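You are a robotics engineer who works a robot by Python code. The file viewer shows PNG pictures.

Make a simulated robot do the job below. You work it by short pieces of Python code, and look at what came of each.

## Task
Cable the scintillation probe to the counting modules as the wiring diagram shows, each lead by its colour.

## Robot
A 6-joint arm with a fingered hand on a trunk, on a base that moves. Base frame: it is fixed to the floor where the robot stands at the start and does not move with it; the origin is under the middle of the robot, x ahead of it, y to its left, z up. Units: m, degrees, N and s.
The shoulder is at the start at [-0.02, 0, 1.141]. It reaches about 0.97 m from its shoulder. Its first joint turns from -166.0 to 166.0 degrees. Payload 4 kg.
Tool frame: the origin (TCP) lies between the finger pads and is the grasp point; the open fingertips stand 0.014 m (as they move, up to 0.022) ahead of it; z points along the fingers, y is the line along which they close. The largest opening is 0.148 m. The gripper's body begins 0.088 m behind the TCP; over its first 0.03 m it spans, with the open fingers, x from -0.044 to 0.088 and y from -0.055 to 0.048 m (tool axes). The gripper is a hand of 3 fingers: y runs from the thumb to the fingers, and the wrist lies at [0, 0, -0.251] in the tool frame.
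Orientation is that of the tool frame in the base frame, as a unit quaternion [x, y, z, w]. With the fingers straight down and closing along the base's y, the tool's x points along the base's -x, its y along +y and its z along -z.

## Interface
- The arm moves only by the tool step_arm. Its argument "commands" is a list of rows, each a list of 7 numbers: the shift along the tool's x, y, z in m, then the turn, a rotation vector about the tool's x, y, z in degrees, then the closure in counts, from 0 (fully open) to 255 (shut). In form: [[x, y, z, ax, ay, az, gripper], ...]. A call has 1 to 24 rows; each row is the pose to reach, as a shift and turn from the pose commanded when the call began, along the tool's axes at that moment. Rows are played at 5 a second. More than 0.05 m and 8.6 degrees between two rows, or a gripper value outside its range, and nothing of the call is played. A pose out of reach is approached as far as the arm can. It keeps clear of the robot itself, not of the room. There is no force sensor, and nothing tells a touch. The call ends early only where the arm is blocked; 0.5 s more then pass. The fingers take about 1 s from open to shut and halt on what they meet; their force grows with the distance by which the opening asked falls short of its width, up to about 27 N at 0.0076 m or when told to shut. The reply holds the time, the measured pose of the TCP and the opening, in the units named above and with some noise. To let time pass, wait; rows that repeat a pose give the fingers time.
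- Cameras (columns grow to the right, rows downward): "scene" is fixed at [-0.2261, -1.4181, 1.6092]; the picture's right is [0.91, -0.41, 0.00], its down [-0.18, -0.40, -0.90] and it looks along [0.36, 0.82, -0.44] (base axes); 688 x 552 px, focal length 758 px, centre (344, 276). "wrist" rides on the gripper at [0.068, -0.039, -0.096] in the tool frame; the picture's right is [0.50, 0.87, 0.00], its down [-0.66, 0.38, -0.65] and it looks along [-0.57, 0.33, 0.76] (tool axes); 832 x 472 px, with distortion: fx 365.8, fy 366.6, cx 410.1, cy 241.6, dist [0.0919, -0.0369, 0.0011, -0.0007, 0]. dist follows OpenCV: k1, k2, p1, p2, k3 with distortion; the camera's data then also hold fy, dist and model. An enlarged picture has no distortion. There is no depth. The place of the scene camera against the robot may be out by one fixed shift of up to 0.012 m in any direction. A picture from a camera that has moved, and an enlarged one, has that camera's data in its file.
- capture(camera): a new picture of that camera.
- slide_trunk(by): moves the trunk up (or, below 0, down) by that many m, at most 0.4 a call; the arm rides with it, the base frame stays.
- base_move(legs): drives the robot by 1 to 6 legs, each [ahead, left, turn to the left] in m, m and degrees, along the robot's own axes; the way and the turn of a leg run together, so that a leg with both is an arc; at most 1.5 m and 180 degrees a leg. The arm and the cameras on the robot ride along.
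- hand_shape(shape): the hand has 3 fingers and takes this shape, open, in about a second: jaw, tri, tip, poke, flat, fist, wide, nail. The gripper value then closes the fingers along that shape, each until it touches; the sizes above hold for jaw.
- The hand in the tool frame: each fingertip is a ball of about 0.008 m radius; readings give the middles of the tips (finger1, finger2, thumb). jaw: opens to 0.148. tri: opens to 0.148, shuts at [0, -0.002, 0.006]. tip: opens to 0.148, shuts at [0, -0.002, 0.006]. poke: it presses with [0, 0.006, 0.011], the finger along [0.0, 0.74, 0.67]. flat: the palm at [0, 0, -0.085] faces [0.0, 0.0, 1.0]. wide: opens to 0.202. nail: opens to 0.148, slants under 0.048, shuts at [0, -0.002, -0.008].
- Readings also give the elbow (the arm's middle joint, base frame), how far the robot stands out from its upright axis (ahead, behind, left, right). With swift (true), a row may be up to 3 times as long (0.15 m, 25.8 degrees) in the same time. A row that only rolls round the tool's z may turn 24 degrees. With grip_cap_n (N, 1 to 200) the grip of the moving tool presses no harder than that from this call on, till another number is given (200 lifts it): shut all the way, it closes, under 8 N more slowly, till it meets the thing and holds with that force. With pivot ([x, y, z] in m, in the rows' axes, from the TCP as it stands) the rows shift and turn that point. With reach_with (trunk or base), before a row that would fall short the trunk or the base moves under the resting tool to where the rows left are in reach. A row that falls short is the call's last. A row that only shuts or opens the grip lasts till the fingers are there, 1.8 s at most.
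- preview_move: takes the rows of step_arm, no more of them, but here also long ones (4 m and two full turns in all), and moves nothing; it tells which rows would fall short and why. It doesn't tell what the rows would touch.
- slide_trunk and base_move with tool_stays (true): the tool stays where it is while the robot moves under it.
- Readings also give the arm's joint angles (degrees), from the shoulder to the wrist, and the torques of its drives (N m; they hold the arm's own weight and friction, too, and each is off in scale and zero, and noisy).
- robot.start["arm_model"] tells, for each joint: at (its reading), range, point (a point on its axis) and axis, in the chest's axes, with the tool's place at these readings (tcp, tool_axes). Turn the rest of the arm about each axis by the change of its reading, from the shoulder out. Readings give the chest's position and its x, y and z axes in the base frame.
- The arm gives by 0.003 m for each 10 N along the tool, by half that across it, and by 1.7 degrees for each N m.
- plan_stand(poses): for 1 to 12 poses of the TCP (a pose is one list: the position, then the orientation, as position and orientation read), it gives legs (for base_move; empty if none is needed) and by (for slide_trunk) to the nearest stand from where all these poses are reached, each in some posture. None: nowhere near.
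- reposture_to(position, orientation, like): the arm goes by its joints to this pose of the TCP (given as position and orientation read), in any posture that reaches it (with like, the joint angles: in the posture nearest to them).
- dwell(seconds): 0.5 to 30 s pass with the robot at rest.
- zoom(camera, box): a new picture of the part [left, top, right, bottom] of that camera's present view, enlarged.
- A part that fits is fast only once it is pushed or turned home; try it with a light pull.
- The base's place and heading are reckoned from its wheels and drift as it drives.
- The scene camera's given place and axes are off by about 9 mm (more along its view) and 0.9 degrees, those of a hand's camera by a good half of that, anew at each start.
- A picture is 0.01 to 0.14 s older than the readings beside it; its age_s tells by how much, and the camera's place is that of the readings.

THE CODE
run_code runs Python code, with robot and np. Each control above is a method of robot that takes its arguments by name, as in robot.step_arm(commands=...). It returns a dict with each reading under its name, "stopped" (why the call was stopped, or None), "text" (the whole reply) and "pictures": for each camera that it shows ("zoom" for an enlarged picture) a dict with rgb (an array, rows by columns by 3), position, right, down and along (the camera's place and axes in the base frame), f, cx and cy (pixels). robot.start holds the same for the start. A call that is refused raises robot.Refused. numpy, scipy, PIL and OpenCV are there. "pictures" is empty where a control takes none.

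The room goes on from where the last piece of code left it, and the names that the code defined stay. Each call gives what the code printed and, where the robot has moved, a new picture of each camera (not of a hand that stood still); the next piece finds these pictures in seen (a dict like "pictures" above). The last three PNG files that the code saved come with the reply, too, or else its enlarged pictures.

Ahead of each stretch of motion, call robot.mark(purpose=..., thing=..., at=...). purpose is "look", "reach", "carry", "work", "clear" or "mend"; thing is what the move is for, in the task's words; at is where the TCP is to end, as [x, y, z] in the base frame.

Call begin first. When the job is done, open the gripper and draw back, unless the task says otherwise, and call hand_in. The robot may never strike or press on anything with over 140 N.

Request:
begin()

```text
The code runs in /workdir/runs/start0.
clock: 0.0
position: [0.0954, -0.416, 1.1742]
orientation: [0.0, 1.0, 0.0, 0.0]
grip_width: 0.148
shape: jaw
fingertips: [[0.0714, 0.0406, 0.0063], [-0.071, 0.0409, 0.0058], [-0.0008, -0.0827, 0.0065]]
joint angles: [79.0, 6.9, 0.0, 101.3, 6.9, 70.6, -171.2]
joint torques: [2.14, -9.18, -0.12, -8.26, -0.12, -0.04, -0.09]
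elbow: [0.0378, -0.0815, 1.5044]
trunk travel left (down, up): [-0.289, 0.028]
robot x, y, heading: [-0.0045, -0.0006, -0.2]
stands out: [0.26, 0.267, 0.35, 0.506]
chest position: [-0.0492, -0.0002, 1.1442]
chest axes: [[0.9933, 0.0, -0.1157], [0.0, 1.0, 0.0], [0.1157, 0.0, 0.9933]]
at 0 s; pictures: scene, wrist
```

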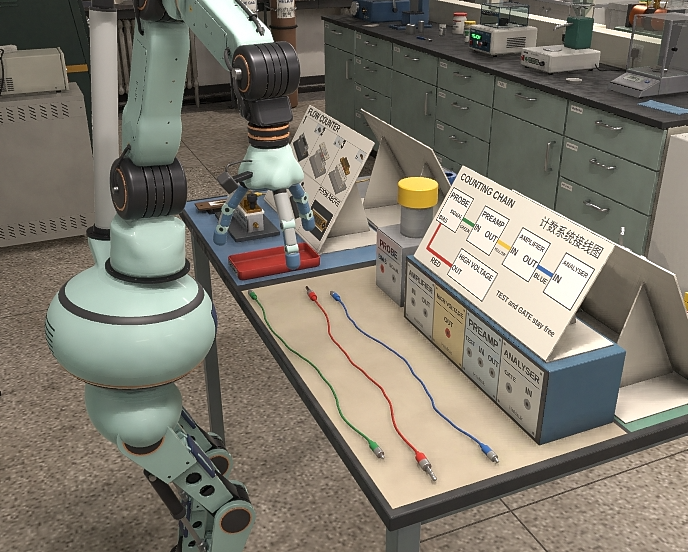

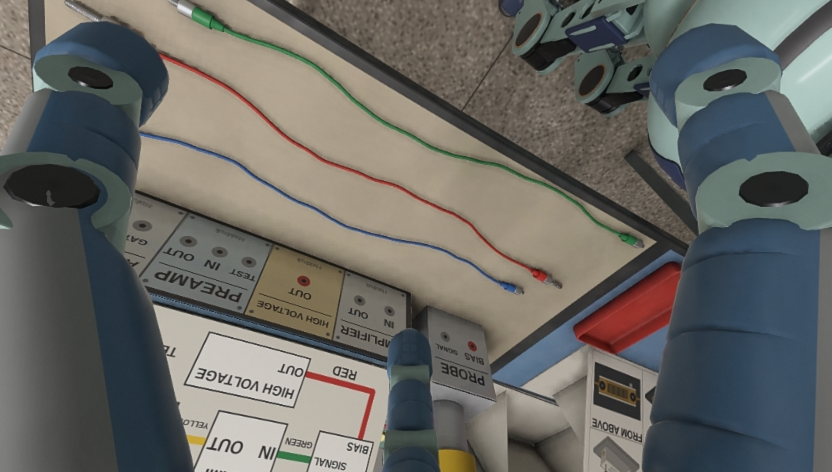

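```python
import json
print({k:(v if k!='pictures' else None) for k,v in robot.start.items()})
for k,v in robot.start['pictures'].items():
    print(k,{a:b for a,b in v.items() if a!='rgb'})
from PIL import Image
z1=robot.zoom(camera='scene',box=[410,160,630,350])
z2=robot.zoom(camera='scene',box=[365,230,565,440])
z3=robot.zoom(camera='scene',box=[230,270,530,510])
```

```text
{'stopped': None, 'text': 'clock: 0.0\nposition: [0.0954, -0.416, 1.1742]\norientation: [0.0, 1.0, 0.0, 0.0]\ngrip_width: 0.148\nshape: jaw\nfingertips: [[0.0714, 0.0406, 0.0063], [-0.071, 0.0409, 0.0058], [-0.0008, -0.0827, 0.0065]]\njoint angles: [79.0, 6.9, 0.0, 101.3, 6.9, 70.6, -171.2]\njoint torques: [2.14, -9.18, -0.12, -8.26, -0.12, -0.04, -0.09]\nelbow: [0.0378, -0.0815, 1.5044]\ntrunk travel left (down, up): [-0.289, 0.028]\nrobot x, y, heading: [-0.0045, -0.0006, -0.2]\nstands out: [0.26, 0.267, 0.35, 0.506]\nchest position: [-0.0492, -0.0002, 1.1442]\nchest axes: [[0.9933, 0.0, -0.1157], [0.0, 1.0, 0.0], [0.1157, 0.0, 0.9933]]', 'clock': 0.0, 'position': [0.0954, -0.416, 1.1742], 'orientation': [0.0, 1.0, 0.0, 0.0], 'grip_width': 0.148, 'shape': 'jaw', 'fingertips': [[0.0714, 0.0406, 0.0063], [-0.071, 0.0409, 0.0058], [-0.0008, -0.0827, 0.0065]], 'joint angles': [79.0, 6.9, 0.0, 101.3, 6.9, 70.6, -171.2], 'joint torques': [2.14, -9.18, -0.12, -8.26, -0.12, -0.04, -0.09], 'elbow': [0.0378, -0.0815, 1.5044], 'trunk travel left (down, up)': [-0.289, 0.028], 'robot x, y, heading': [-0.0045, -0.0006, -0.2], 'stands out': [0.26, 0.267, 0.35, 0.506], 'chest position': [-0.0492, -0.0002, 1.1442], 'chest axes': [[0.9933, 0.0, -0.1157], [0.0, 1.0, 0.0], [0.1157, 0.0, 0.9933]], 'pictures': None, 'arm_model': {'at': [78.98, 6.92, 0.0, 101.31, 6.92, 70.63, -171.22], 'range': [[-164.0, 164.0], [-84.0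, 118.0], [0.0, 0.0], [2.0, 147.0], [-164.0, 164.0], [-115.0, 115.0], [-172.0, 172.0]], 'point': [[0.03, 0.0, -0.1675], [0.03, 0.0, 0.0], [0.0326, -0.0133, 0.1115], [0.0458, -0.0813, 0.3671], [0.0682, -0.1961, 0.3686], [0.1109, -0.4152, 0.2951], [0.119, -0.4152, 0.2256]], 'axis': [[0.0, 0.0, -1.0], [0.9815, 0.1912, 0.0], [0.0, 0.0, 0.0], [0.9815, 0.1912, 0.0], [0.1816, -0.9323, -0.3128], [0.9816, 0.1528, 0.1145], [0.1158, 0.0, -0.9933]], 'slides': [False, False, False, False, False, False, False], 'tcp': [0.1399, -0.4152, 0.0461], 'tool_axes': [[-0.9933, -0.0001, -0.1158], [-0.0001, 1.0, 0.0], [0.1158, 0.0, -0.9933]]}}
scene {'position': array([-0.2261, -1.4181,  1.6092]), 'right': array([ 0.9141, -0.4055,  0.    ]), 'down': array([-0.1787, -0.4029, -0.8976]), 'along': array([ 0.3639,  0.8205, -0.4408]), 'f': 758.3, 'cx': 344.0, 'cy': 276.0, 'age_s': 0.118}
wrist {'position': array([ 0.027 , -0.4527,  1.2697]), 'right': array([-5.007e-01,  8.656e-01, -2.000e-04]), 'down': array([0.6549, 0.379 , 0.6538]), 'along': array([ 0.566 ,  0.3273, -0.7566]), 'f': 365.8, 'cx': 410.1, 'cy': 241.6, 'fy': 366.6, 'dist': array([ 0.0919, -0.0369,  0.0011, -0.0007,  0.    ]), 'model': 'radial', 'age_s': 0.041}
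at 0 s; pictures: 002_zoom.png, 003_zoom.png, 004_zoom.png
```

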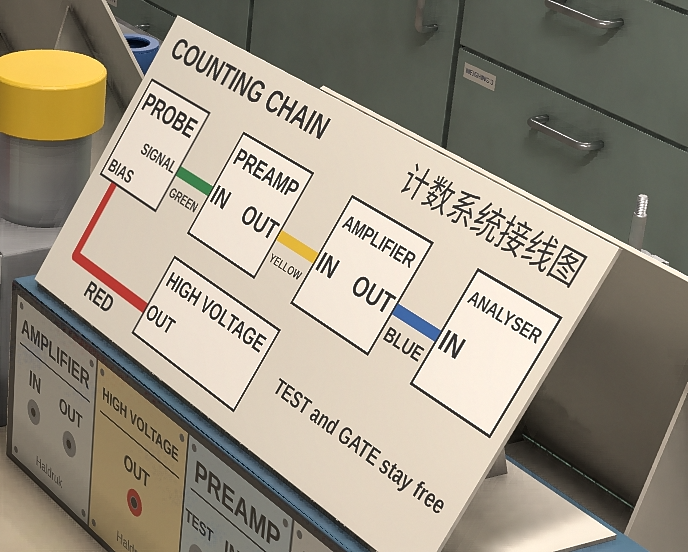

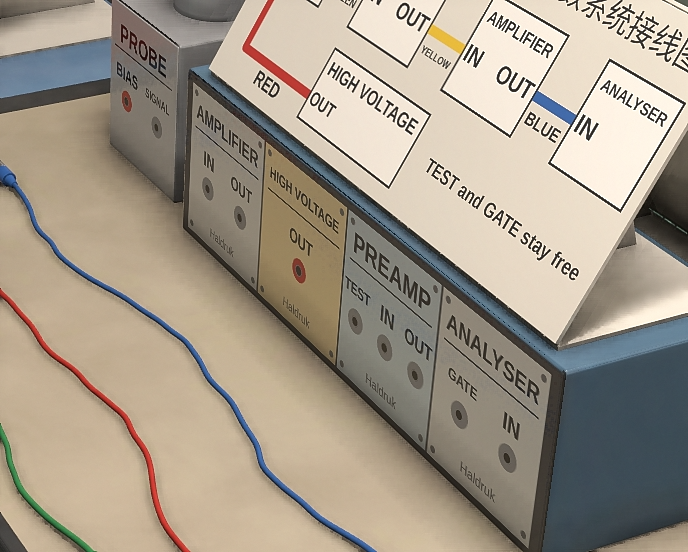

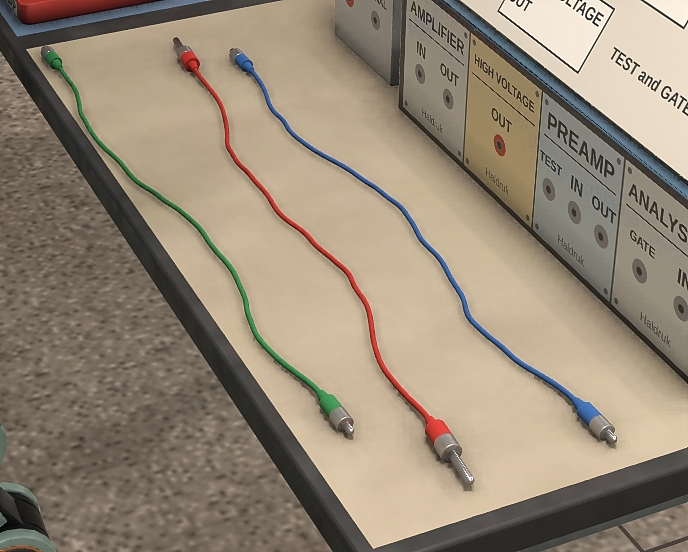

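```python
z1=robot.zoom(camera='scene',box=[170,160,390,330])
z2=robot.zoom(camera='scene',box=[528,230,688,440])
z3=robot.zoom(camera='wrist',box=[130,170,530,420])
```

```text
at 0 s; pictures: 005_zoom.png, 006_zoom.png, 007_zoom.png
```

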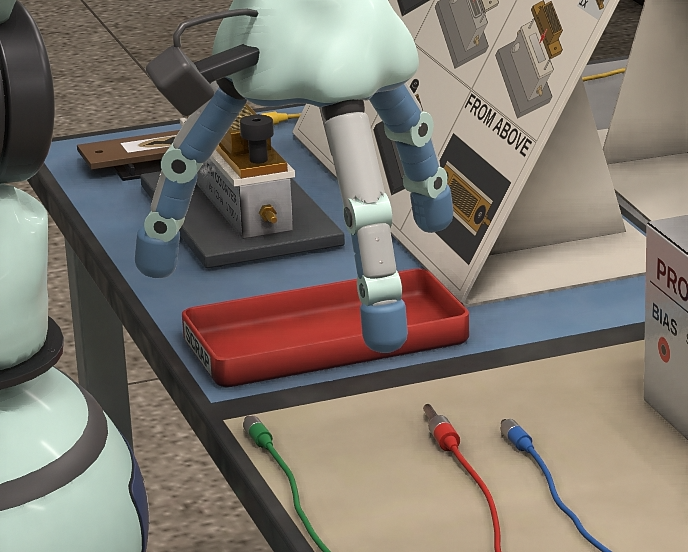

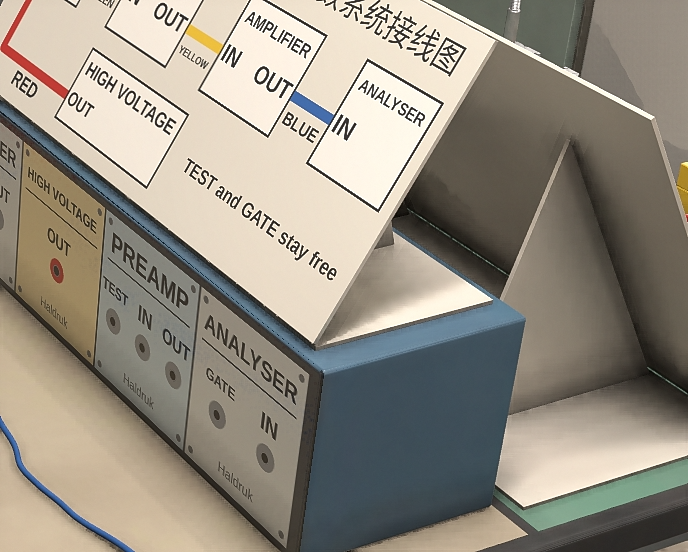

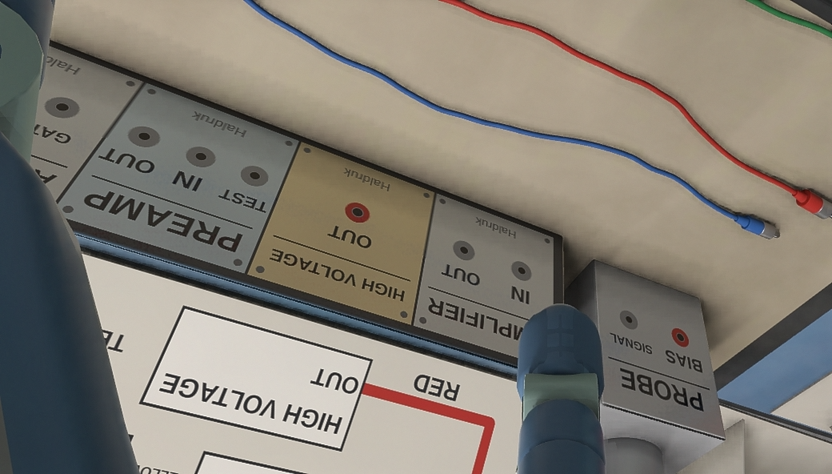

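```python
z1=robot.zoom(camera='scene',box=[225,170,305,234])
z2=robot.zoom(camera='scene',box=[335,140,455,236])
z3=robot.zoom(camera='scene',box=[280,90,480,250])
```

```text
at 0 s; pictures: 008_zoom.png, 009_zoom.png, 010_zoom.png
```

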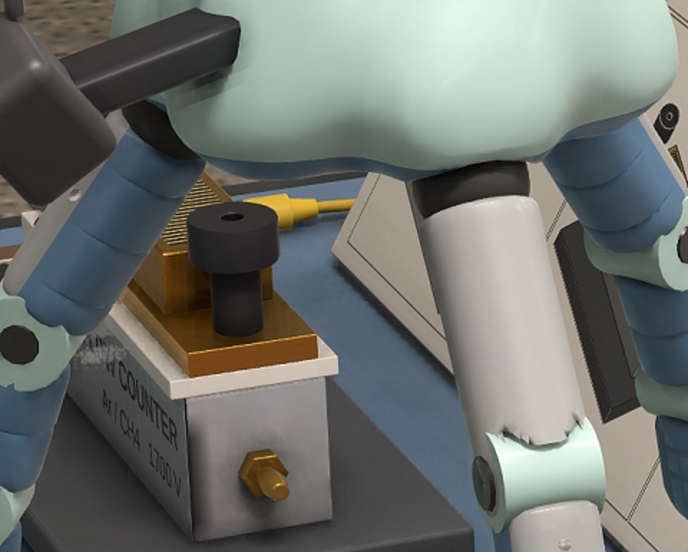

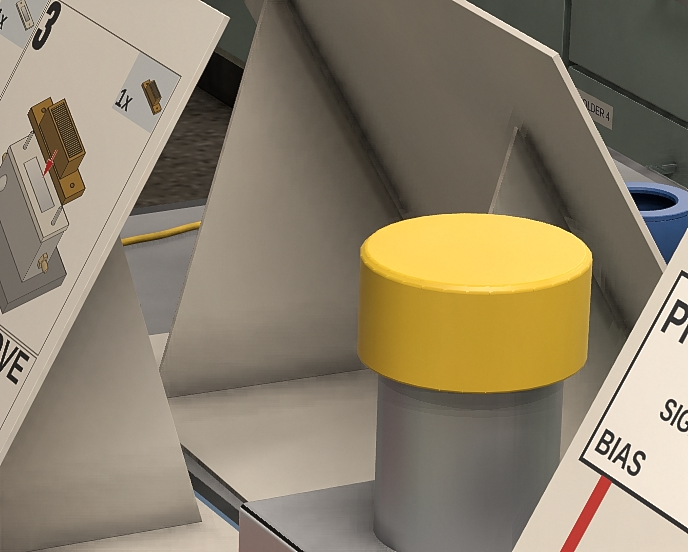

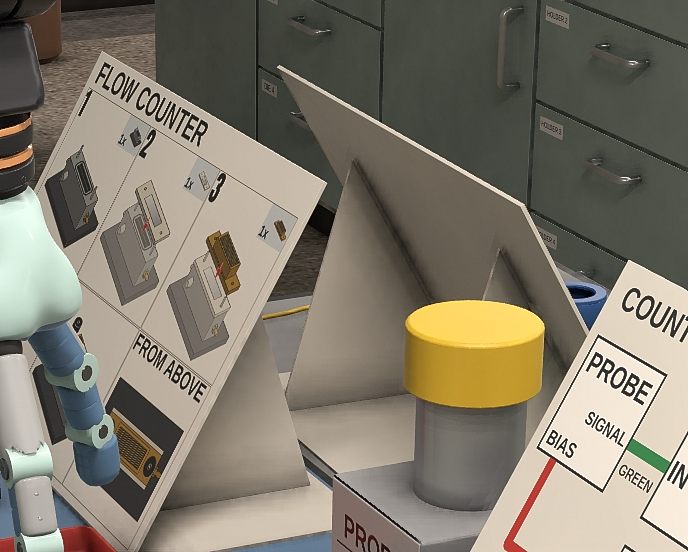

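```python
z1=robot.zoom(camera='scene',box=[588,250,688,330])
z2=robot.zoom(camera='wrist',box=[430,272,782,472])
z3=robot.zoom(camera='scene',box=[400,0,688,230])
```

```text
at 0 s; pictures: 011_zoom.png, 012_zoom.png, 013_zoom.png
```

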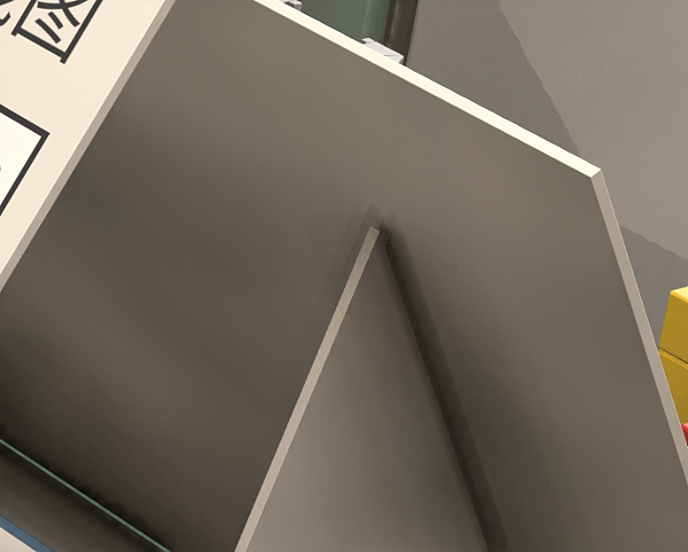

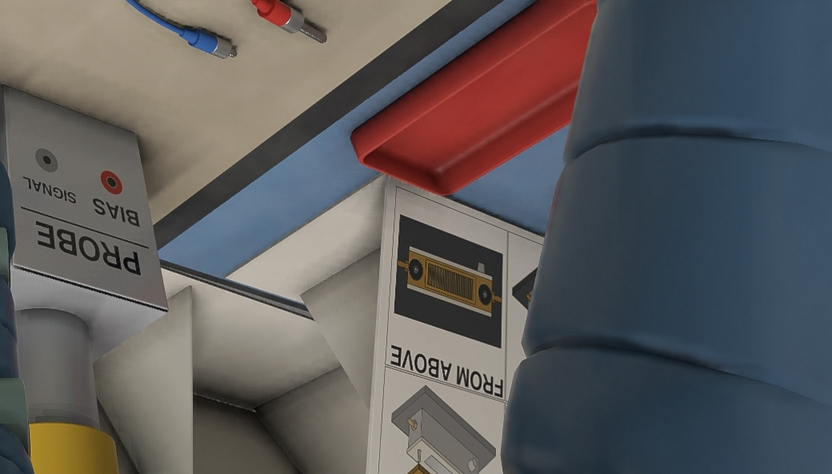

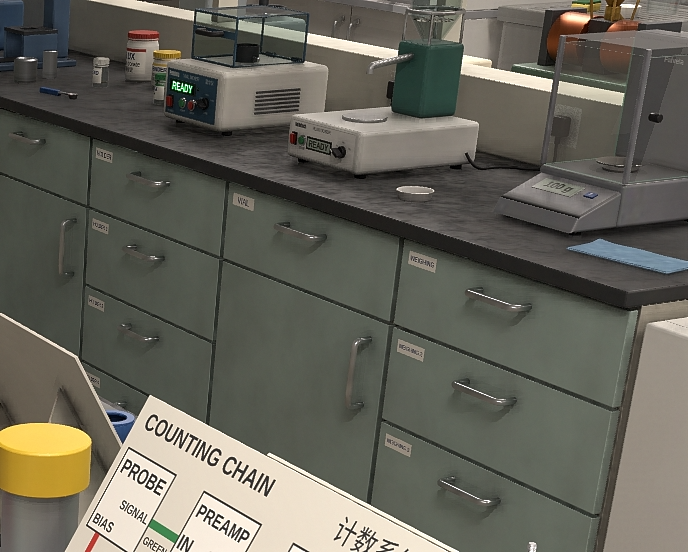

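```python
import cv2
from scipy.spatial.transform import Rotation as R
np.set_printoptions(precision=4,suppress=True,linewidth=150)
def ray(p,u,v):
    f=p['f']; fy=p.get('fy',f) or f
    if p.get('dist') is not None and np.any(np.array(p['dist'])!=0):
        K=np.array([[f,0,p['cx']],[0,fy,p['cy']],[0,0,1.]])
        x,y=cv2.undistortPointsIter(np.array([[[u,v]]],float),K,np.array(p['dist'],float),None,None,(3,100,1e-10))[0,0]
    else:
        x,y=(u-p['cx'])/f,(v-p['cy'])/fy
    d=np.array(p['along'])+x*np.array(p['right'])+y*np.array(p['down'])
    return np.array(p['position'],float),d/np.linalg.norm(d)
def proj(p,X):
    X=np.atleast_2d(X)-np.array(p['position'])
    z=X@np.array(p['along']);x=X@np.array(p['right'])/z;y=X@np.array(p['down'])/z
    f=p['f']; fy=p.get('fy',f) or f
    if p.get('dist') is not None:
        k1,k2,p1,p2,k3=p['dist'];r2=x*x+y*y;s=1+k1*r2+k2*r2**2+k3*r2**3
        x,y=x*s+2*p1*x*y+p2*(r2+2*x*x),y*s+p1*(r2+2*y*y)+2*p2*x*y
    return np.stack([f*x+p['cx'],fy*y+p['cy']],1)
def tri(*rs):
    A=np.zeros((3,3));b=np.zeros(3)
    for o,d in rs:
        M=np.eye(3)-np.outer(d,d);A+=M;b+=M@o
    X=np.linalg.solve(A,b)
    return X,[round(float(np.linalg.norm(np.cross(X-o,d))),4) for o,d in rs]
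def onplane(r,ax,val):
    o,d=r;return o+d*(val-o[ax])/d[ax]
S0=robot.start['pictures']['scene'];W0=robot.start['pictures']['wrist']
zs=robot.zoom(camera='scene',box=[365,230,565,440])['pictures']['zoom']
zw=robot.zoom(camera='wrist',box=[130,170,530,420])['pictures']['zoom']
print({a:b for a,b in zs.items() if a!='rgb'});print({a:b for a,b in zw.items() if a!='rgb'})
ps={'bias':(126,101),'signal':(157,127),'amp_in':(208,188),'amp_out':(240,217),'hv':(299,270),'test':(355,320),'pre_in':(384,347),'pre_out':(415,374),'gate':(459,414),'an_in':(507,457)}
pw={'bias':(680,337),'signal':(628,319),'amp_in':(521,270),'amp_out':(463,250),'hv':(357,212),'test':(255,175),'pre_in':(201,156),'pre_out':(144,136),'gate':(62,107)}
for k in pw: print(k,*tri(ray(zs,*ps[k]),ray(zw,*pw[k])))
for k,a,b in [('green far',(253.5,296),(628,239)),('red far',(312,295.5),(540,275)),('blue far',(335.5,296.5),(509,287)),('green near',(374,446),(202,17))]:
    print(k,*tri(ray(S0,*a),ray(W0,*b)))
```

```text
{'position': array([-0.2261, -1.4181,  1.6092]), 'right': array([ 0.9141, -0.4055,  0.    ]), 'down': array([-0.1787, -0.4029, -0.8976]), 'along': array([ 0.3639,  0.8205, -0.4408]), 'f': 1993.3, 'cx': 25.9, 'cy': 120.9, 'age_s': 0.118}
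{'position': array([ 0.027 , -0.4527,  1.2697]), 'right': array([-0.5007,  0.8656, -0.0002]), 'down': array([0.6549, 0.379 , 0.6538]), 'along': array([ 0.566 ,  0.3273, -0.7566]), 'f': 707.8, 'cx': 561.2, 'cy': 137.2, 'age_s': 0.041}
bias [ 0.4656 -0.0702  0.8886] [0.0037, 0.0037]
signal [ 0.464  -0.1297  0.891 ] [0.0032, 0.0032]
amp_in [ 0.4462 -0.2481  0.8956] [0.0027, 0.0027]
amp_out [ 0.444  -0.3015  0.8981] [0.0029, 0.0029]
hv [ 0.441  -0.3902  0.901 ] [0.0028, 0.0028]
test [ 0.4383 -0.4665  0.9035] [0.0024, 0.0024]
pre_in [ 0.4371 -0.5036  0.9045] [0.0027, 0.0027]
pre_out [ 0.4361 -0.5406  0.9059] [0.0026, 0.0026]
gate [ 0.4348 -0.5905  0.9072] [0.0027, 0.0027]
green far [0.1896 0.0274 0.8271] [0.0054, 0.0054]
red far [ 0.3084 -0.037   0.8342] [0.0011, 0.0011]
blue far [ 0.3542 -0.0648  0.8365] [0.0006, 0.0006]
green near [ 0.1921 -0.5851  0.8597] [0.0019, 0.0019]
at 0 s; pictures: 014_zoom.png, 015_zoom.png
```

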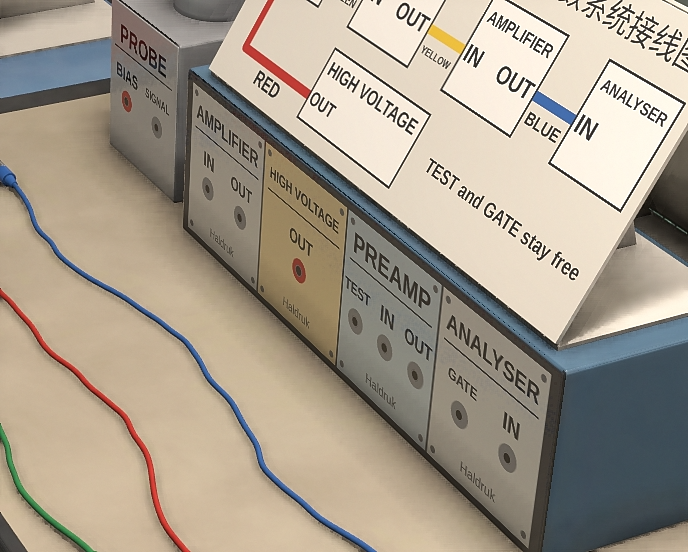

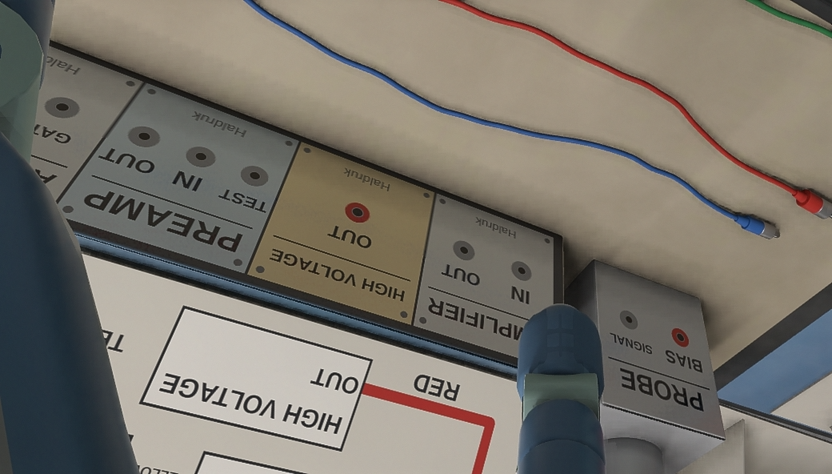

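```python
za=robot.zoom(camera='scene',box=[355,415,470,507])['pictures']['zoom']
zb=robot.zoom(camera='scene',box=[240,255,355,347])['pictures']['zoom']
zc=robot.zoom(camera='wrist',box=[490,225,660,321])['pictures']['zoom']
for z in (za,zb,zc):print(z['f'],z['cx'],z['cy'])
for nm,uv in [('yplug',(257,195)),('ycord1',(266,194)),('ycord2',(357,182)),('ycord3',(369,179)),('corner far',(180,207)),('corner near',(392,520)),('tray',(240,280))]:
    print(nm,onplane(ray(S0,*uv),2,0.84))
```

```text
4536.6 -65.8 -830.8
4536.6 622.2 126.4
1822.7 -385.1 82.1
yplug [0.3941 0.6114 0.84  ]
ycord1 [0.4211 0.6088 0.84  ]
ycord2 [0.7116 0.5975 0.84  ]
ycord3 [0.7576 0.6081 0.84  ]
corner far [0.1647 0.6057 0.84  ]
corner near [ 0.1579 -0.7168  0.84  ]
tray [0.1841 0.0908 0.84  ]
at 0 s; pictures: 016_zoom.png, 017_zoom.png, 018_zoom.png
```

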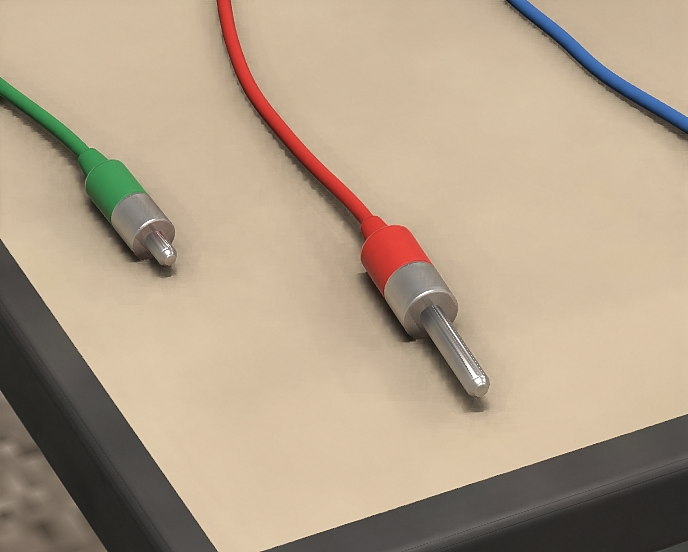

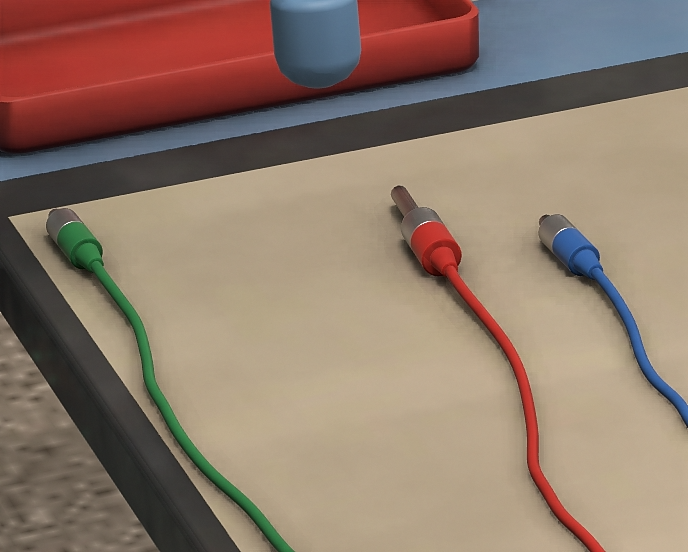

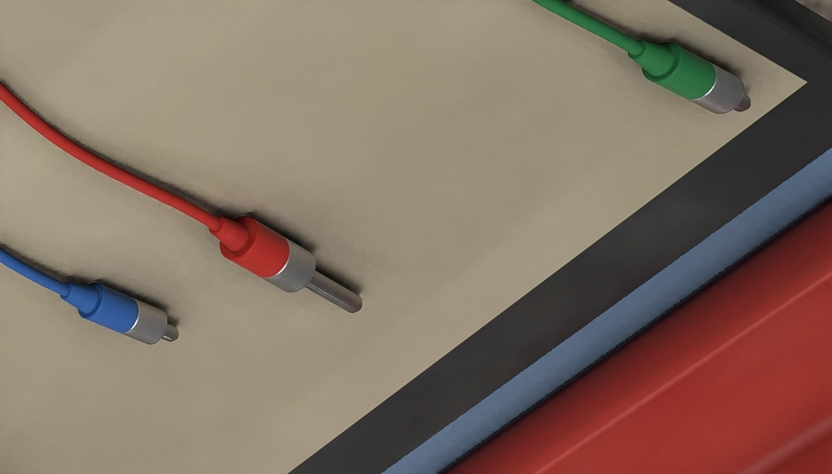

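```python
def P(z,uv,h): return onplane(ray(z,*uv),2,h)
for nm,z,pts,h in [('green',za,[(169,259),(155,236),(131,207),(106,178),(88,154)],0.847),('red',za,[(481,388),(433,314),(409,280),(386,247),(368,221)],0.848),
   ('blue w',zc,[(178,335),(160,329),(131,317),(91,301),(64,291)],0.847),('red w',zc,[(361,305),(303,273),(276,257),(237,237),(214,223)],0.848)]:
    X=np.array([P(z,p,h) for p in pts]);print(nm,X[0],X[-1],np.linalg.norm(np.diff(X,axis=0),axis=1))
# crate
for nm,uv in [('crate top near',(563,372)),('crate top far',(191,70)),('crate bottom far',(184,228)),('board low near',(556,346)),('board low far',(209,77))]:
    print(nm,onplane(ray(zs,*uv),0,0.44))
for x in (0.52,0.55,0.58):print('board top',onplane(ray(S0,463,165),0,x),onplane(ray(S0,619,245),0,x))
Image.fromarray(robot.zoom(camera='scene',box=[190,110,350,280])['pictures']['zoom']['rgb']).save('hand.png')
```

```text
green [ 0.2015 -0.6021  0.847 ] [ 0.2009 -0.5556  0.847 ] [0.0096 0.0129 0.0133 0.0108]
red [ 0.2495 -0.6776  0.848 ] [ 0.2547 -0.6107  0.848 ] [0.0288 0.0138 0.0136 0.0109]
blue w [ 0.3458 -0.0418  0.847 ] [ 0.348  -0.0906  0.847 ] [0.0076 0.0128 0.0172 0.0112]
red w [0.3019 0.0009 0.848 ] [ 0.297  -0.0698  0.848 ] [0.0286 0.0134 0.0179 0.0111]
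crate top near [ 0.44   -0.6695  0.9814]
crate top far [ 0.44   -0.2226  0.9825]
crate bottom far [ 0.44   -0.2215  0.846 ]
board low near [ 0.44   -0.6608  0.9938]
board low far [ 0.44   -0.2503  0.9885]
board top [ 0.52   -0.2772  1.1765] [ 0.52   -0.6856  1.1801]
board top [ 0.55   -0.2313  1.1591] [ 0.55   -0.6561  1.1629]
board top [ 0.58   -0.1854  1.1417] [ 0.58   -0.6267  1.1456]
at 0 s; pictures: hand.png
```

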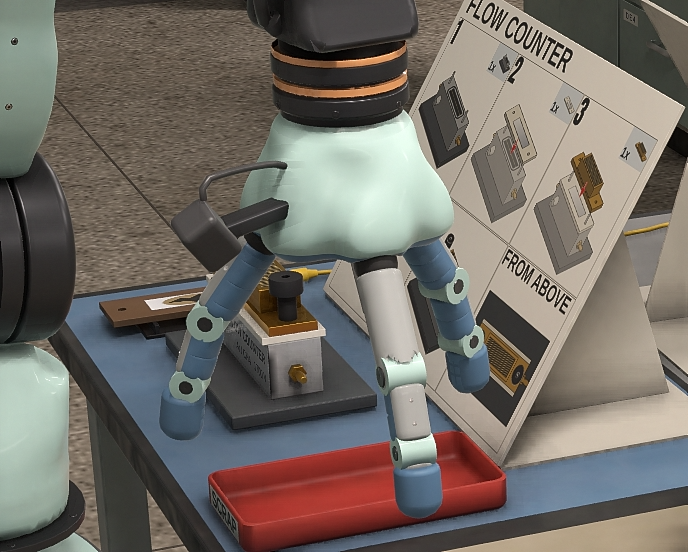

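```python
from scipy.optimize import least_squares
AM=robot.start['arm_model']
JI=[0,1,3,4,5,6]
ax_=np.array(AM['axis']);pt_=np.array(AM['point']);at_=np.array(AM['at']);rng=np.array(AM['range'])
chest_p=np.array(robot.start['chest position']);chest_R=np.array(robot.start['chest axes']).T
def fk(q,full=False):
    Rm=np.eye(3);t=np.zeros(3);pts=[]
    for j in JI:
        pts.append(Rm@pt_[j]+t)
        a=ax_[j]/np.linalg.norm(ax_[j]);Rj=R.from_rotvec(a*np.radians(q[j]-at_[j])).as_matrix()
        t=t+Rm@(pt_[j]-Rj@pt_[j]);Rm=Rm@Rj
    p=chest_p+chest_R@(Rm@np.array(AM['tcp'])+t);Rt=chest_R@Rm@np.array(AM['tool_axes']).T
    if full:return p,Rt,np.array([chest_p+chest_R@x for x in pts])
    return p,Rt
print(fk(at_))
def ik(p,Rt,q0):
    q=np.array(q0,float)
    def res(x):
        q[JI]=x;pp,RR=fk(q)
        return np.r_[(pp-p)*5,R.from_matrix(RR@Rt.T).as_rotvec(),(x-np.array(q0)[JI])*1e-6]
    s=least_squares(res,q[JI]);q[JI]=s.x
    return q,np.linalg.norm(s.fun[:6])
U=np.array([0,0,1.])
def gR(yaw,th=55,top='thumb',pitch=0):
    a=np.array([np.cos(np.radians(yaw)),np.sin(np.radians(yaw)),0]);t=np.radians(th+pitch)
    z=a*np.sin(t)-U*np.cos(t);tp=a*np.cos(t)+U*np.sin(t)
    y=-tp;x=np.cross(y,z);M=np.stack([x,y,z],1)
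    if top=='f1':M=M@R.from_euler('z',-120,degrees=True).as_matrix()
    if top=='f2':M=M@R.from_euler('z',120,degrees=True).as_matrix()
    return M
print(gR(0,top='f1')@np.array([.866,.5,0]))
def allik(p,Rt):
    out=[]
    j1=-np.degrees(np.arctan2(p[1]-.25*Rt[1,2],p[0]-.25*Rt[0,2]+0.02))
    for j5,j6 in [(0,60),(0,-60),(90,60),(-90,60),(90,-60),(-90,-60)]:
        q,e=ik(p,Rt,[j1,20,0,110,j5,j6,0]);q=(q+180)%360-180
        if e<1e-3 and q[3]>0 and not any(np.abs(q-o).max()<1 for o in out):out.append(q)
    return [(np.round(q).astype(int).tolist(),bool(np.all((q>=rng[:,0]-1e-6)&(q<=rng[:,1]+1e-6)))) for q in out]
for top in ('thumb','f1'):
  print(top)
  for nm,p,yaw in [('blue far',(.347,-.07,.85),90),('blue near',(.36,-.62,.85),-90),('red far',(.3,-.05,.85),90),('red near',(.25,-.63,.85),-90),('green far',(.19,.02,.85),90),('green near',(.2,-.57,.85),-90),
     ('bias',(.43,-.07,.905),0),('amp',(.41,-.27,.905),0),('pre',(.41,-.52,.905),0),('an',(.41,-.64,.905),0)]:
    print(' ',nm,allik(np.array(p),gR(yaw,top=top)))
```

```text
(array([ 0.0951, -0.4154,  1.1738]), array([[-1.    , -0.0001,  0.0001],
       [-0.0001,  1.    ,  0.    ],
       [-0.0001,  0.    , -1.    ]]))
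[ 0.5736 -0.      0.8191]
thumb
  blue far [([36, 51, 0, 109, 50, 67, 11], True), ([36, 51, 0, 109, -130, -67, -169], True)]
  blue near [([46, 59, 0, 85, -111, 33, -33], True), ([46, 59, 0, 85, 69, -33, 147], True)]
  red far [([37, 49, 0, 118, 51, 63, 4], True), ([37, 49, 0, 118, -129, -63, -176], False)]
  red near [([56, 55, 0, 99, -135, 35, -13], True), ([56, 55, 0, 99, 45, -35, 167], True)]
  green far [([39, 47, 0, 141, 60, 51, -16], True), ([39, 47, 0, 141, -120, -51, 164], True)]
  green near [([57, 51, 0, 115, -146, 44, -1], True), ([57, 51, 0, 115, 34, -44, 179], False)]
  bias [([15, 35, 0, 149, 165, 65, -1], False), ([15, 35, 0, 149, -15, -65, 179], False)]
  amp [([49, 38, 0, 132, 126, 56, 9], True), ([49, 38, 0, 132, -54, -56, -171], True)]
  pre [([66, 55, 0, 87, 90, 53, 44], True), ([66, 55, 0, 87, -90, -53, -136], True)]
  an [([70, 71, 0, 50, 73, 60, 68], True), ([70, 71, 0, 50, -107, -60, -112], True)]
f1
  blue far [([36, 51, 0, 109, 50, 67, -109], True), ([36, 51, 0, 109, -130, -67, 71], True)]
  blue near [([46, 59, 0, 85, 69, -33, 27], True), ([46, 59, 0, 85, -111, 33, -153], True)]
  red far [([37, 49, 0, 118, 51, 63, -116], True), ([37, 49, 0, 118, -129, -63, 64], True)]
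  red near [([56, 55, 0, 99, 45, -35, 47], True), ([56, 55, 0, 99, -135, 35, -133], True)]
  green far [([39, 47, 0, 141, 60, 51, -136], True), ([39, 47, 0, 141, -120, -51, 44], True)]
  green near [([57, 51, 0, 115, 34, -44, 59], True), ([57, 51, 0, 115, -146, 44, -121], True)]
  bias [([15, 35, 0, 149, -15, -65, 59], False), ([15, 35, 0, 149, 165, 65, -121], False)]
  amp [([49, 38, 0, 132, 126, 56, -111], True), ([49, 38, 0, 132, -54, -56, 69], True)]
  pre [([66, 55, 0, 87, 90, 53, -76], True), ([66, 55, 0, 87, -90, -53, 104], True)]
  an [([70, 71, 0, 50, 73, 60, -52], True), ([70, 71, 0, 50, -107, -60, 128], True)]
at 0 s; pictures: none, as the robot has not moved
```

```python
from scipy.spatial.transform import Slerp
def ik_fast(p,Rt,q0,n=8):
    q=np.array(q0,float)
    for it in range(n):
        pp,RR=fk(q);e=np.r_[p-pp,R.from_matrix(Rt@RR.T).as_rotvec()*0.25]
        if np.linalg.norm(e)<1e-4:break
        Rm=chest_R.copy();t=chest_p.copy();J=[]
        for j in JI:
            a=Rm@ax_[j];c=Rm@pt_[j]+t;J.append(np.r_[np.cross(a,pp-c),a*0.25])
            Rj=R.from_rotvec(ax_[j]/np.linalg.norm(ax_[j])*np.radians(q[j]-at_[j])).as_matrix()
            t=t+Rm@(pt_[j]-Rj@pt_[j]);Rm=Rm@Rj
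        J=np.array(J).T
        q[JI]+=np.degrees(J.T@np.linalg.solve(J@J.T+1e-6*np.eye(6),e))
    pp,RR=fk(q)
    return q,np.linalg.norm(p-pp)
def sim(seq,off,q,verbose=False,n=14):
    off=np.array(off);p0,R0=fk(q);p0=p0+off;Q=[]
    for nm,p,Rt in seq:
        sl=Slerp([0,1],R.from_matrix([R0,Rt]));qs=[];em=0
        for s in np.linspace(0,1,n)[1:]:
            q,e=ik_fast(p0+(np.array(p)-p0)*s-off,sl(s).as_matrix(),q);qs.append(q);em=max(em,e)
        qs=np.array(qs);Q.append(qs)
        if verbose:print(nm.ljust(11),np.round(q[JI]).astype(int),'min|j6|',round(np.abs(qs[:,5]).min()),'margin',np.round(np.minimum(qs-rng[:,0],rng[:,1]-qs)[:,JI].min(0)).astype(int),round(em,4))
        p0,R0=np.array(p),Rt
    return np.concatenate(Q)
def mkseq(top,th=55):
    g=lambda y:gR(y,th,top)
    return [('mid',(.3,-.25,1.05),g(90)),('blue far',(.347,-.07,.85),g(90)),('amp_out',(.37,-.3,.905),g(0)),('blue near',(.36,-.62,.85),g(-90)),('an',(.38,-.64,.905),g(0)),
     ('red near',(.25,-.63,.85),g(-90)),('hv',(.36,-.39,.905),g(0)),('red far',(.3,-.05,.85),g(90)),('bias',(.37,-.07,.905),g(0)),('green far',(.19,.02,.85),g(90)),('signal',(.39,-.13,.905),g(0)),
     ('green near',(.2,-.57,.85),g(-90)),('pre_in',(.38,-.5,.905),g(0))]
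for off in [(-.12,-.1,0),(-.15,-.3,0),(-.25,-.3,0)]:
    print(off);sim(mkseq('thumb'),off,at_.copy(),True)
```

```text
(-0.12, -0.1, 0)
mid         [  40   37   89   42   93 -326] min|j6| 67 margin [  85   81   31  118   22 -154] 0.0
blue far    [  19   54   96   60   67 -336] min|j6| 67 margin [ 126   64   49  104   25 -164] 0.0
amp_out     [  33   38  130  143   51 -351] min|j6| 51 margin [ 130   66   17   21   50 -179] 0.0
blue near   [  32   61   78  271   42 -405] min|j6| 37 margin [ 132   57   18 -107   64 -233] 0.0
an          [  59   61   71   86   49 -302] min|j6| 28 margin [ 105   57   52  -95   66 -227] 0.0
red near    [  39   54   99  248   40 -383] min|j6| 33 margin [ 105   60   43  -84   71 -211] 0.0
hv          [  44   41  121  127   49 -343] min|j6| 40 margin [ 120   66   23  -73   66 -204] 0.0
red far     [  19   50  107   63   63 -344] min|j6| 51 margin [ 120   68   26   44   52 -174] 0.0
bias        [  -6   35  140  186   57 -361] min|j6| 56 margin [ 144   69    6  -22   54 -189] 0.0
green far   [  14   46  131   78   56 -364] min|j6| 56 margin [ 147   72    3  -12   52 -196] 0.0
signal      [   5   35  137  174   54 -359] min|j6| 54 margin [ 145   73    7  -10   55 -194] 0.0
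green near  [  37   49  114  240   46 -369] min|j6| 46 margin [ 127   69    7  -76   55 -197] 0.0
pre_in      [  51   48  101  109   46 -326] min|j6| 44 margin [ 113   70   26  -66   69 -194] 0.0
(-0.15, -0.3, 0)
mid         [  19   27  105   55   76 -321] min|j6| 65 margin [  86   80   17  106   39 -149] 0.0
blue far    [  -3   53   96   76   57 -331] min|j6| 57 margin [ 147   65   41   88   41 -159] 0.0
amp_out     [   0   36  135  180   52 -360] min|j6| 51 margin [ 160   67   12  -16   60 -188] 0.0
blue near   [  12   56   91  279   53 -394] min|j6| 48 margin [ 152   62   12 -115   62 -222] 0.0
an          [  44   45  107  119   44 -332] min|j6| 41 margin [ 120   65   31 -106   66 -218] 0.0
red near    [  16   49  113  263   51 -374] min|j6| 43 margin [ 122   69   23  -99   64 -202] 0.0
hv          [  15   36  135  163   53 -357] min|j6| 51 margin [ 149   71   10  -91   59 -199] 0.0
red far     [  -5   50  106   83   55 -339] min|j6| 53 margin [ 149   68   12    7   60 -186] 0.0
bias        [ -34   40  122  222   47 -374] min|j6| 47 margin [ 130   69   18  -58   62 -202] 0.0
green far   [ -17   46  124  105   52 -357] min|j6| 48 margin [ 131   72   13  -47   60 -198] 0.0
signal      [ -25   39  124  211   47 -370] min|j6| 47 margin [ 139   73   13  -47   60 -198] 0.0
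green near  [  10   46  125  262   54 -363] min|j6| 50 margin [ 139   72   13  -98   58 -197] 0.0
pre_in      [  30   39  124  144   47 -348] min|j6| 47 margin [ 134   73   12  -91   59 -189] 0.0
(-0.25, -0.3, 0)
mid         [  16   39   82   55   81 -310] min|j6| 64 margin [  87   79   22  105   34 -138] 0.0
blue far    [  -2   63   70   67   63 -313] min|j6| 63 margin [ 150   55   64   97   36 -142] 0.0
amp_out     [   0   40  117  180   38 -360] min|j6| 38 margin [ 160   58   30  -16   57 -188] 0.0
blue near   [  10   67   62  292   59 -414] min|j6| 39 margin [ 154   51   31 -128   56 -242] 0.0
an          [  37   52   89  115   36 -319] min|j6| 28 margin [ 127   55   49 -120   63 -239] 0.0
red near    [  13   55   92  277   52 -393] min|j6| 32 margin [ 129   63   41 -113   63 -221] 0.0
hv          [  12   40  117  164   39 -353] min|j6| 39 margin [ 152   65   28 -106   65 -217] 0.0
red far     [  -4   58   83   72   58 -321] min|j6| 41 margin [ 152   60   30    9   57 -179] 0.0
bias        [ -28   45  105  223   37 -383] min|j6| 36 margin [ 136   62   36  -59   61 -211] 0.0
green far   [ -14   51  106   91   51 -339] min|j6| 37 margin [ 138   67   30  -46   64 -204] 0.0
signal      [ -20   44  106  212   35 -378] min|j6| 35 margin [ 144   69   30  -48   65 -206] 0.0
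green near  [   8   50  106  275   54 -381] min|j6| 38 margin [ 144   68   31 -111   61 -209] 0.0
pre_in      [  24   44  106  142   36 -340] min|j6| 36 margin [ 140   69   30 -104   63 -208] 0.0
at 0 s; pictures: none, as the robot has not moved
```

```python
import pickle,time
rs=[robot.capture(camera='wrist') for i in range(6)]
print(rs[0].keys())
print(np.array([np.r_[r['pictures']['wrist']['position'],r['pictures']['wrist']['along']] for r in rs]))
print(np.array([np.r_[r['position'],r['orientation']] for r in rs if 'position' in r]))
def zoomat(cam,uv,k=6):
    W,H=(688,552) if cam=='scene' else (832,472)
    w,h=W/k,H/k
    l=float(np.clip(uv[0]-w/2,0,W-w));t=float(np.clip(uv[1]-h/2,0,H-h))
    return robot.zoom(camera=cam,box=[int(l),int(t),int(l+w),int(t+h)])['pictures']['zoom']
SK0={'bias':(0.4656,-0.0702,0.8886),'signal':(0.464,-0.1297,0.891),'amp_in':(0.4462,-0.2481,0.8956),'amp_out':(0.444,-0.3015,0.8981),'hv':(0.441,-0.3902,0.901),'test':(0.4383,-0.4665,0.9035),'pre_in':(0.4371,-0.5036,0.9045),'pre_out':(0.4361,-0.5406,0.9059),'gate':(0.4348,-0.5905,0.9072)}
a=zoomat('scene',proj(S0,SK0['pre_in'])[0]);b=zoomat('wrist',proj(W0,SK0['pre_in'])[0])
print({k:v for k,v in b.items() if k!='rgb'})
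```

```text
dict_keys(['stopped', 'text', 'taken', 'pictures'])
[[ 0.027  -0.4527  1.2697  0.566   0.3273 -0.7566]
 [ 0.027  -0.4527  1.2697  0.566   0.3273 -0.7566]
 [ 0.027  -0.4527  1.2697  0.566   0.3273 -0.7566]
 [ 0.027  -0.4527  1.2697  0.566   0.3273 -0.7566]
 [ 0.027  -0.4527  1.2697  0.566   0.3273 -0.7566]
 [ 0.027  -0.4527  1.2697  0.566   0.3273 -0.7566]]
[]
{'position': array([ 0.027 , -0.4527,  1.2697]), 'right': array([-0.5007,  0.8656, -0.0002]), 'down': array([0.6549, 0.379 , 0.6538]), 'along': array([ 0.566 ,  0.3273, -0.7566]), 'f': 2221.4, 'cx': 1538.5, 'cy': 189.7, 'age_s': 0.041}
at 0 s; pictures: 026_zoom.png, 027_zoom.png
```

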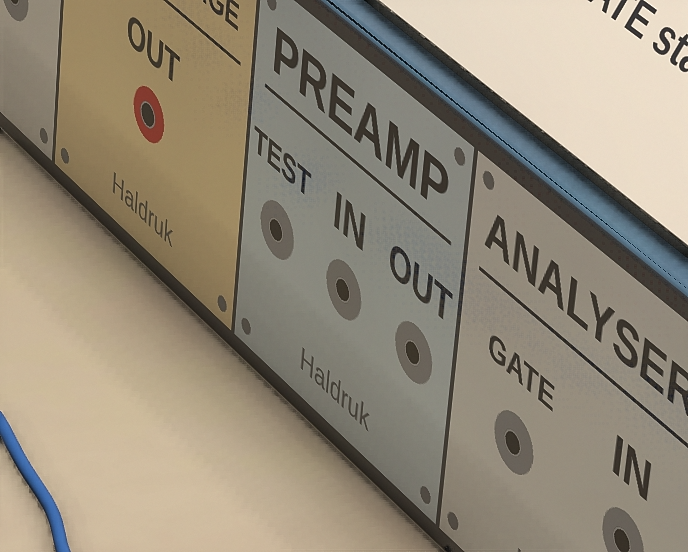

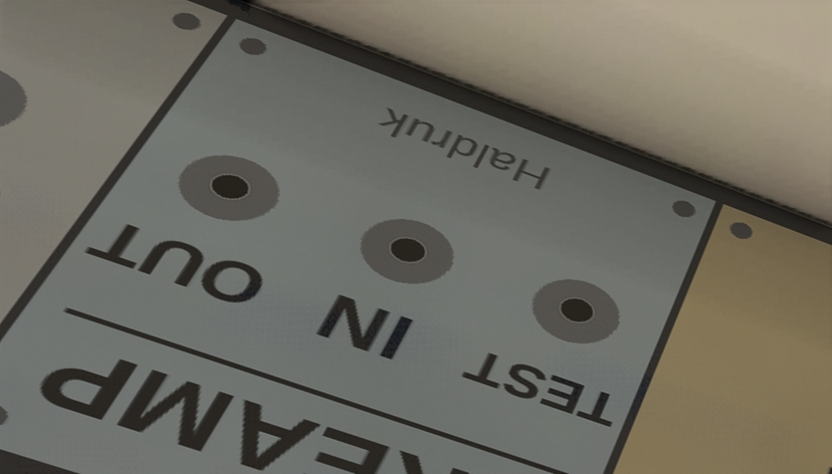

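```python
from scipy import ndimage as ndi
def camR(p): 
    M=np.stack([p['right'],p['down'],p['along']],1).astype(float);u,s,vt=np.linalg.svd(M);return u@vt
def rectify(z,C,half=0.016,res=1e-4):
    n=int(2*half/res);g=(np.arange(n)-(n-1)/2)*res
    Y,Z=np.meshgrid(-g,-g);X=np.stack([np.full_like(Y,C[0]),C[1]+Y,C[2]+Z],-1)
    uv=proj(z,X.reshape(-1,3)).reshape(n,n,2).astype(np.float32)
    return cv2.remap(z['rgb'],uv[...,0],uv[...,1],cv2.INTER_LINEAR),X
def find_dot(z,C,rad=0.0037,half=0.016,search=0.010):
    im,X=rectify(z,C,half);g=im.astype(np.float32).max(2);g=np.log(g+10);n=len(g)
    r=rad/1e-4;k=int(r*1.7);yy,xx=np.mgrid[-k:k+1,-k:k+1];d=np.hypot(xx,yy)
    T=np.clip(d-r,-2,2).astype(np.float32);M=(d<=k).astype(np.float32)
    sc=cv2.matchTemplate(g,T,cv2.TM_CCOEFF_NORMED,mask=M);sc[~np.isfinite(sc)]=-1
    yy2,xx2=np.mgrid[:sc.shape[0],:sc.shape[1]];sc[np.hypot(yy2+k-n/2,xx2+k-n/2)>search/1e-4]=-1
    i,j=np.unravel_index(np.argmax(sc),sc.shape);s=sc[i,j];i+=k;j+=k
    sub=g[i-k:i+k+1,j-k:j+k+1];lo=np.median(sub[d<r*.6]);hi=np.median(sub[(d>r*1.3)&(d<=k)])
    w=np.clip((hi-sub)/(hi-lo+1e-6)*2-.5,0,1)*(d<r*1.35)
    ci=i+(w*yy).sum()/(w.sum()+1e-9);cj=j+(w*xx).sum()/(w.sum()+1e-9)
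    Xc=X[0,0]+np.array([0,-cj*1e-4,-ci*1e-4])
    uv=proj(z,Xc)[0];im=im.copy();cv2.circle(im,(int(cj),int(ci)),int(r),(0,255,0),1)
    return np.array([(uv[0]-z['cx'])/z['f'],(uv[1]-z['cy'])/z['f']]),float(s),Xc,np.sqrt(w.sum()/np.pi)*1e-4,im
SK0['an_in']=onplane(ray(zs,507,457),0,0.434)
scr={'s_amp_bl':(191,221),'s_amp_br':(254,280),'s_amp_tl':(195,92),'s_amp_tr':(260,143),'s_hv_br':(335,357),'s_hv_tr':(342,211),'s_pre_tl':(352,220),'s_pre_bl':(344,366),'s_pre_br':(422,437),'s_pre_tr':(436,289),'s_an_tl':(448,299),'s_an_bl':(433,449),'s_an_br':(524,534),'s_an_tr':(544,378)}
FE0={k:np.array(v) for k,v in SK0.items()}
for k,uv in scr.items():
    X=onplane(ray(zs,*uv),0,0.44);X=onplane(ray(zs,*uv),0,0.441+(X[1]+0.39)*0.034);FE0[k]=X
obsS={};obsW0={};tiles=[]
for cam,base,obs in (('scene',S0,obsS),('wrist',W0,obsW0)):
    for k,C in FE0.items():
        z=zoomat(cam,proj(base,C)[0])
        xy,s,Xc,rr,im=find_dot(z,C,0.0023 if k.startswith('s_') else 0.0036)
        print(cam,k,round(s,2),round(rr*1000,2),Xc-C)
        if s>0.8:obs[k]=xy
        tiles.append(cv2.resize(im,(128,128)))
Image.fromarray(np.vstack([np.hstack(tiles[i:i+8]) for i in range(0,48,8)])).save('t.png')
```

```text
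scene bias 0.98 3.65 [ 0.      0.0031 -0.0051]
scene signal 0.89 3.2 [ 0.      0.0046 -0.0055]
scene amp_in 0.86 3.16 [ 0.      0.0036 -0.0049]
scene amp_out 0.86 3.15 [ 0.      0.0036 -0.0051]
scene hv 0.98 3.66 [ 0.      0.0031 -0.0048]
scene test 0.84 3.17 [ 0.      0.0022 -0.0045]
scene pre_in 0.85 3.19 [ 0.      0.0021 -0.0043]
scene pre_out 0.84 3.17 [ 0.      0.0023 -0.0046]
scene gate 0.83 3.17 [ 0.      0.0023 -0.0046]
scene an_in 0.84 3.17 [ 0.      0.0002 -0.0007]
scene s_amp_bl 0.91 2.58 [ 0.     -0.0011 -0.0006]
scene s_amp_br 0.92 2.56 [ 0.      0.0018 -0.0009]
scene s_amp_tl 0.91 2.57 [ 0.     -0.0026  0.0008]
scene s_amp_tr 0.92 2.56 [ 0.     -0.0003 -0.0012]
scene s_hv_br 0.94 2.54 [ 0.      0.0051 -0.0002]
scene s_hv_tr 0.94 2.52 [ 0.      0.0002 -0.0007]
scene s_pre_tl 0.92 2.54 [ 0.     -0.0011 -0.0002]
scene s_pre_bl 0.92 2.55 [0.     0.0031 0.0002]
scene s_pre_br 0.92 2.53 [ 0.      0.0016 -0.0015]
scene s_pre_tr 0.92 2.54 [ 0.      0.0006 -0.0002]
scene s_an_tl 0.92 2.56 [ 0.     -0.0002 -0.0001]
scene s_an_bl 0.93 2.54 [ 0.      0.0005 -0.0003]
scene s_an_br 0.94 2.52 [ 0.      0.0007 -0.0008]
scene s_an_tr 0.93 2.53 [ 0.      0.0002 -0.0001]
wrist bias 0.95 3.88 [ 0.     -0.0011  0.0046]
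wrist signal 0.94 3.35 [ 0.     -0.0001  0.0042]
wrist amp_in 0.93 3.31 [ 0.     -0.0002  0.0039]
wrist amp_out 0.92 3.3 [0.     0.0003 0.0034]
wrist hv 0.95 3.83 [0.     0.0002 0.0035]
wrist test 0.91 3.28 [0.     0.0002 0.0036]
wrist pre_in 0.9 3.28 [0.     0.0004 0.0038]
wrist pre_out 0.89 3.27 [0.     0.0007 0.0034]
wrist gate 0.89 3.27 [0.     0.0009 0.0035]
wrist an_in 0.46 4.18 [ 0.     -0.0084  0.0054]
wrist s_amp_bl 0.88 2.66 [ 0.     -0.0037  0.0064]
wrist s_amp_br 0.87 2.66 [ 0.     -0.0008  0.0062]
wrist s_amp_tl 0.49 2.45 [ 0.     -0.0058 -0.0049]
wrist s_amp_tr 0.87 2.67 [ 0.     -0.0027  0.0098]
wrist s_hv_br 0.91 2.61 [0.     0.0032 0.0068]
wrist s_hv_tr 0.9 2.62 [ 0.     -0.0019  0.0097]
wrist s_pre_tl 0.75 2.6 [ 0.     -0.003   0.0101]
wrist s_pre_bl 0.88 2.64 [0.     0.0012 0.0071]
wrist s_pre_br 0.9 2.61 [0.     0.0008 0.0053]
wrist s_pre_tr 0.88 2.62 [ 0.     -0.0002  0.0098]
wrist s_an_tl 0.5 2.3 [ 0.     -0.0057 -0.0058]
wrist s_an_bl 0.9 2.62 [ 0.     -0.0001  0.0065]
wrist s_an_br 0.39 1.77 [ 0.     -0.0026  0.0025]
wrist s_an_tr 0.23 2.38 [ 0.     -0.0097 -0.0018]
at 0 s; pictures: t.png
```

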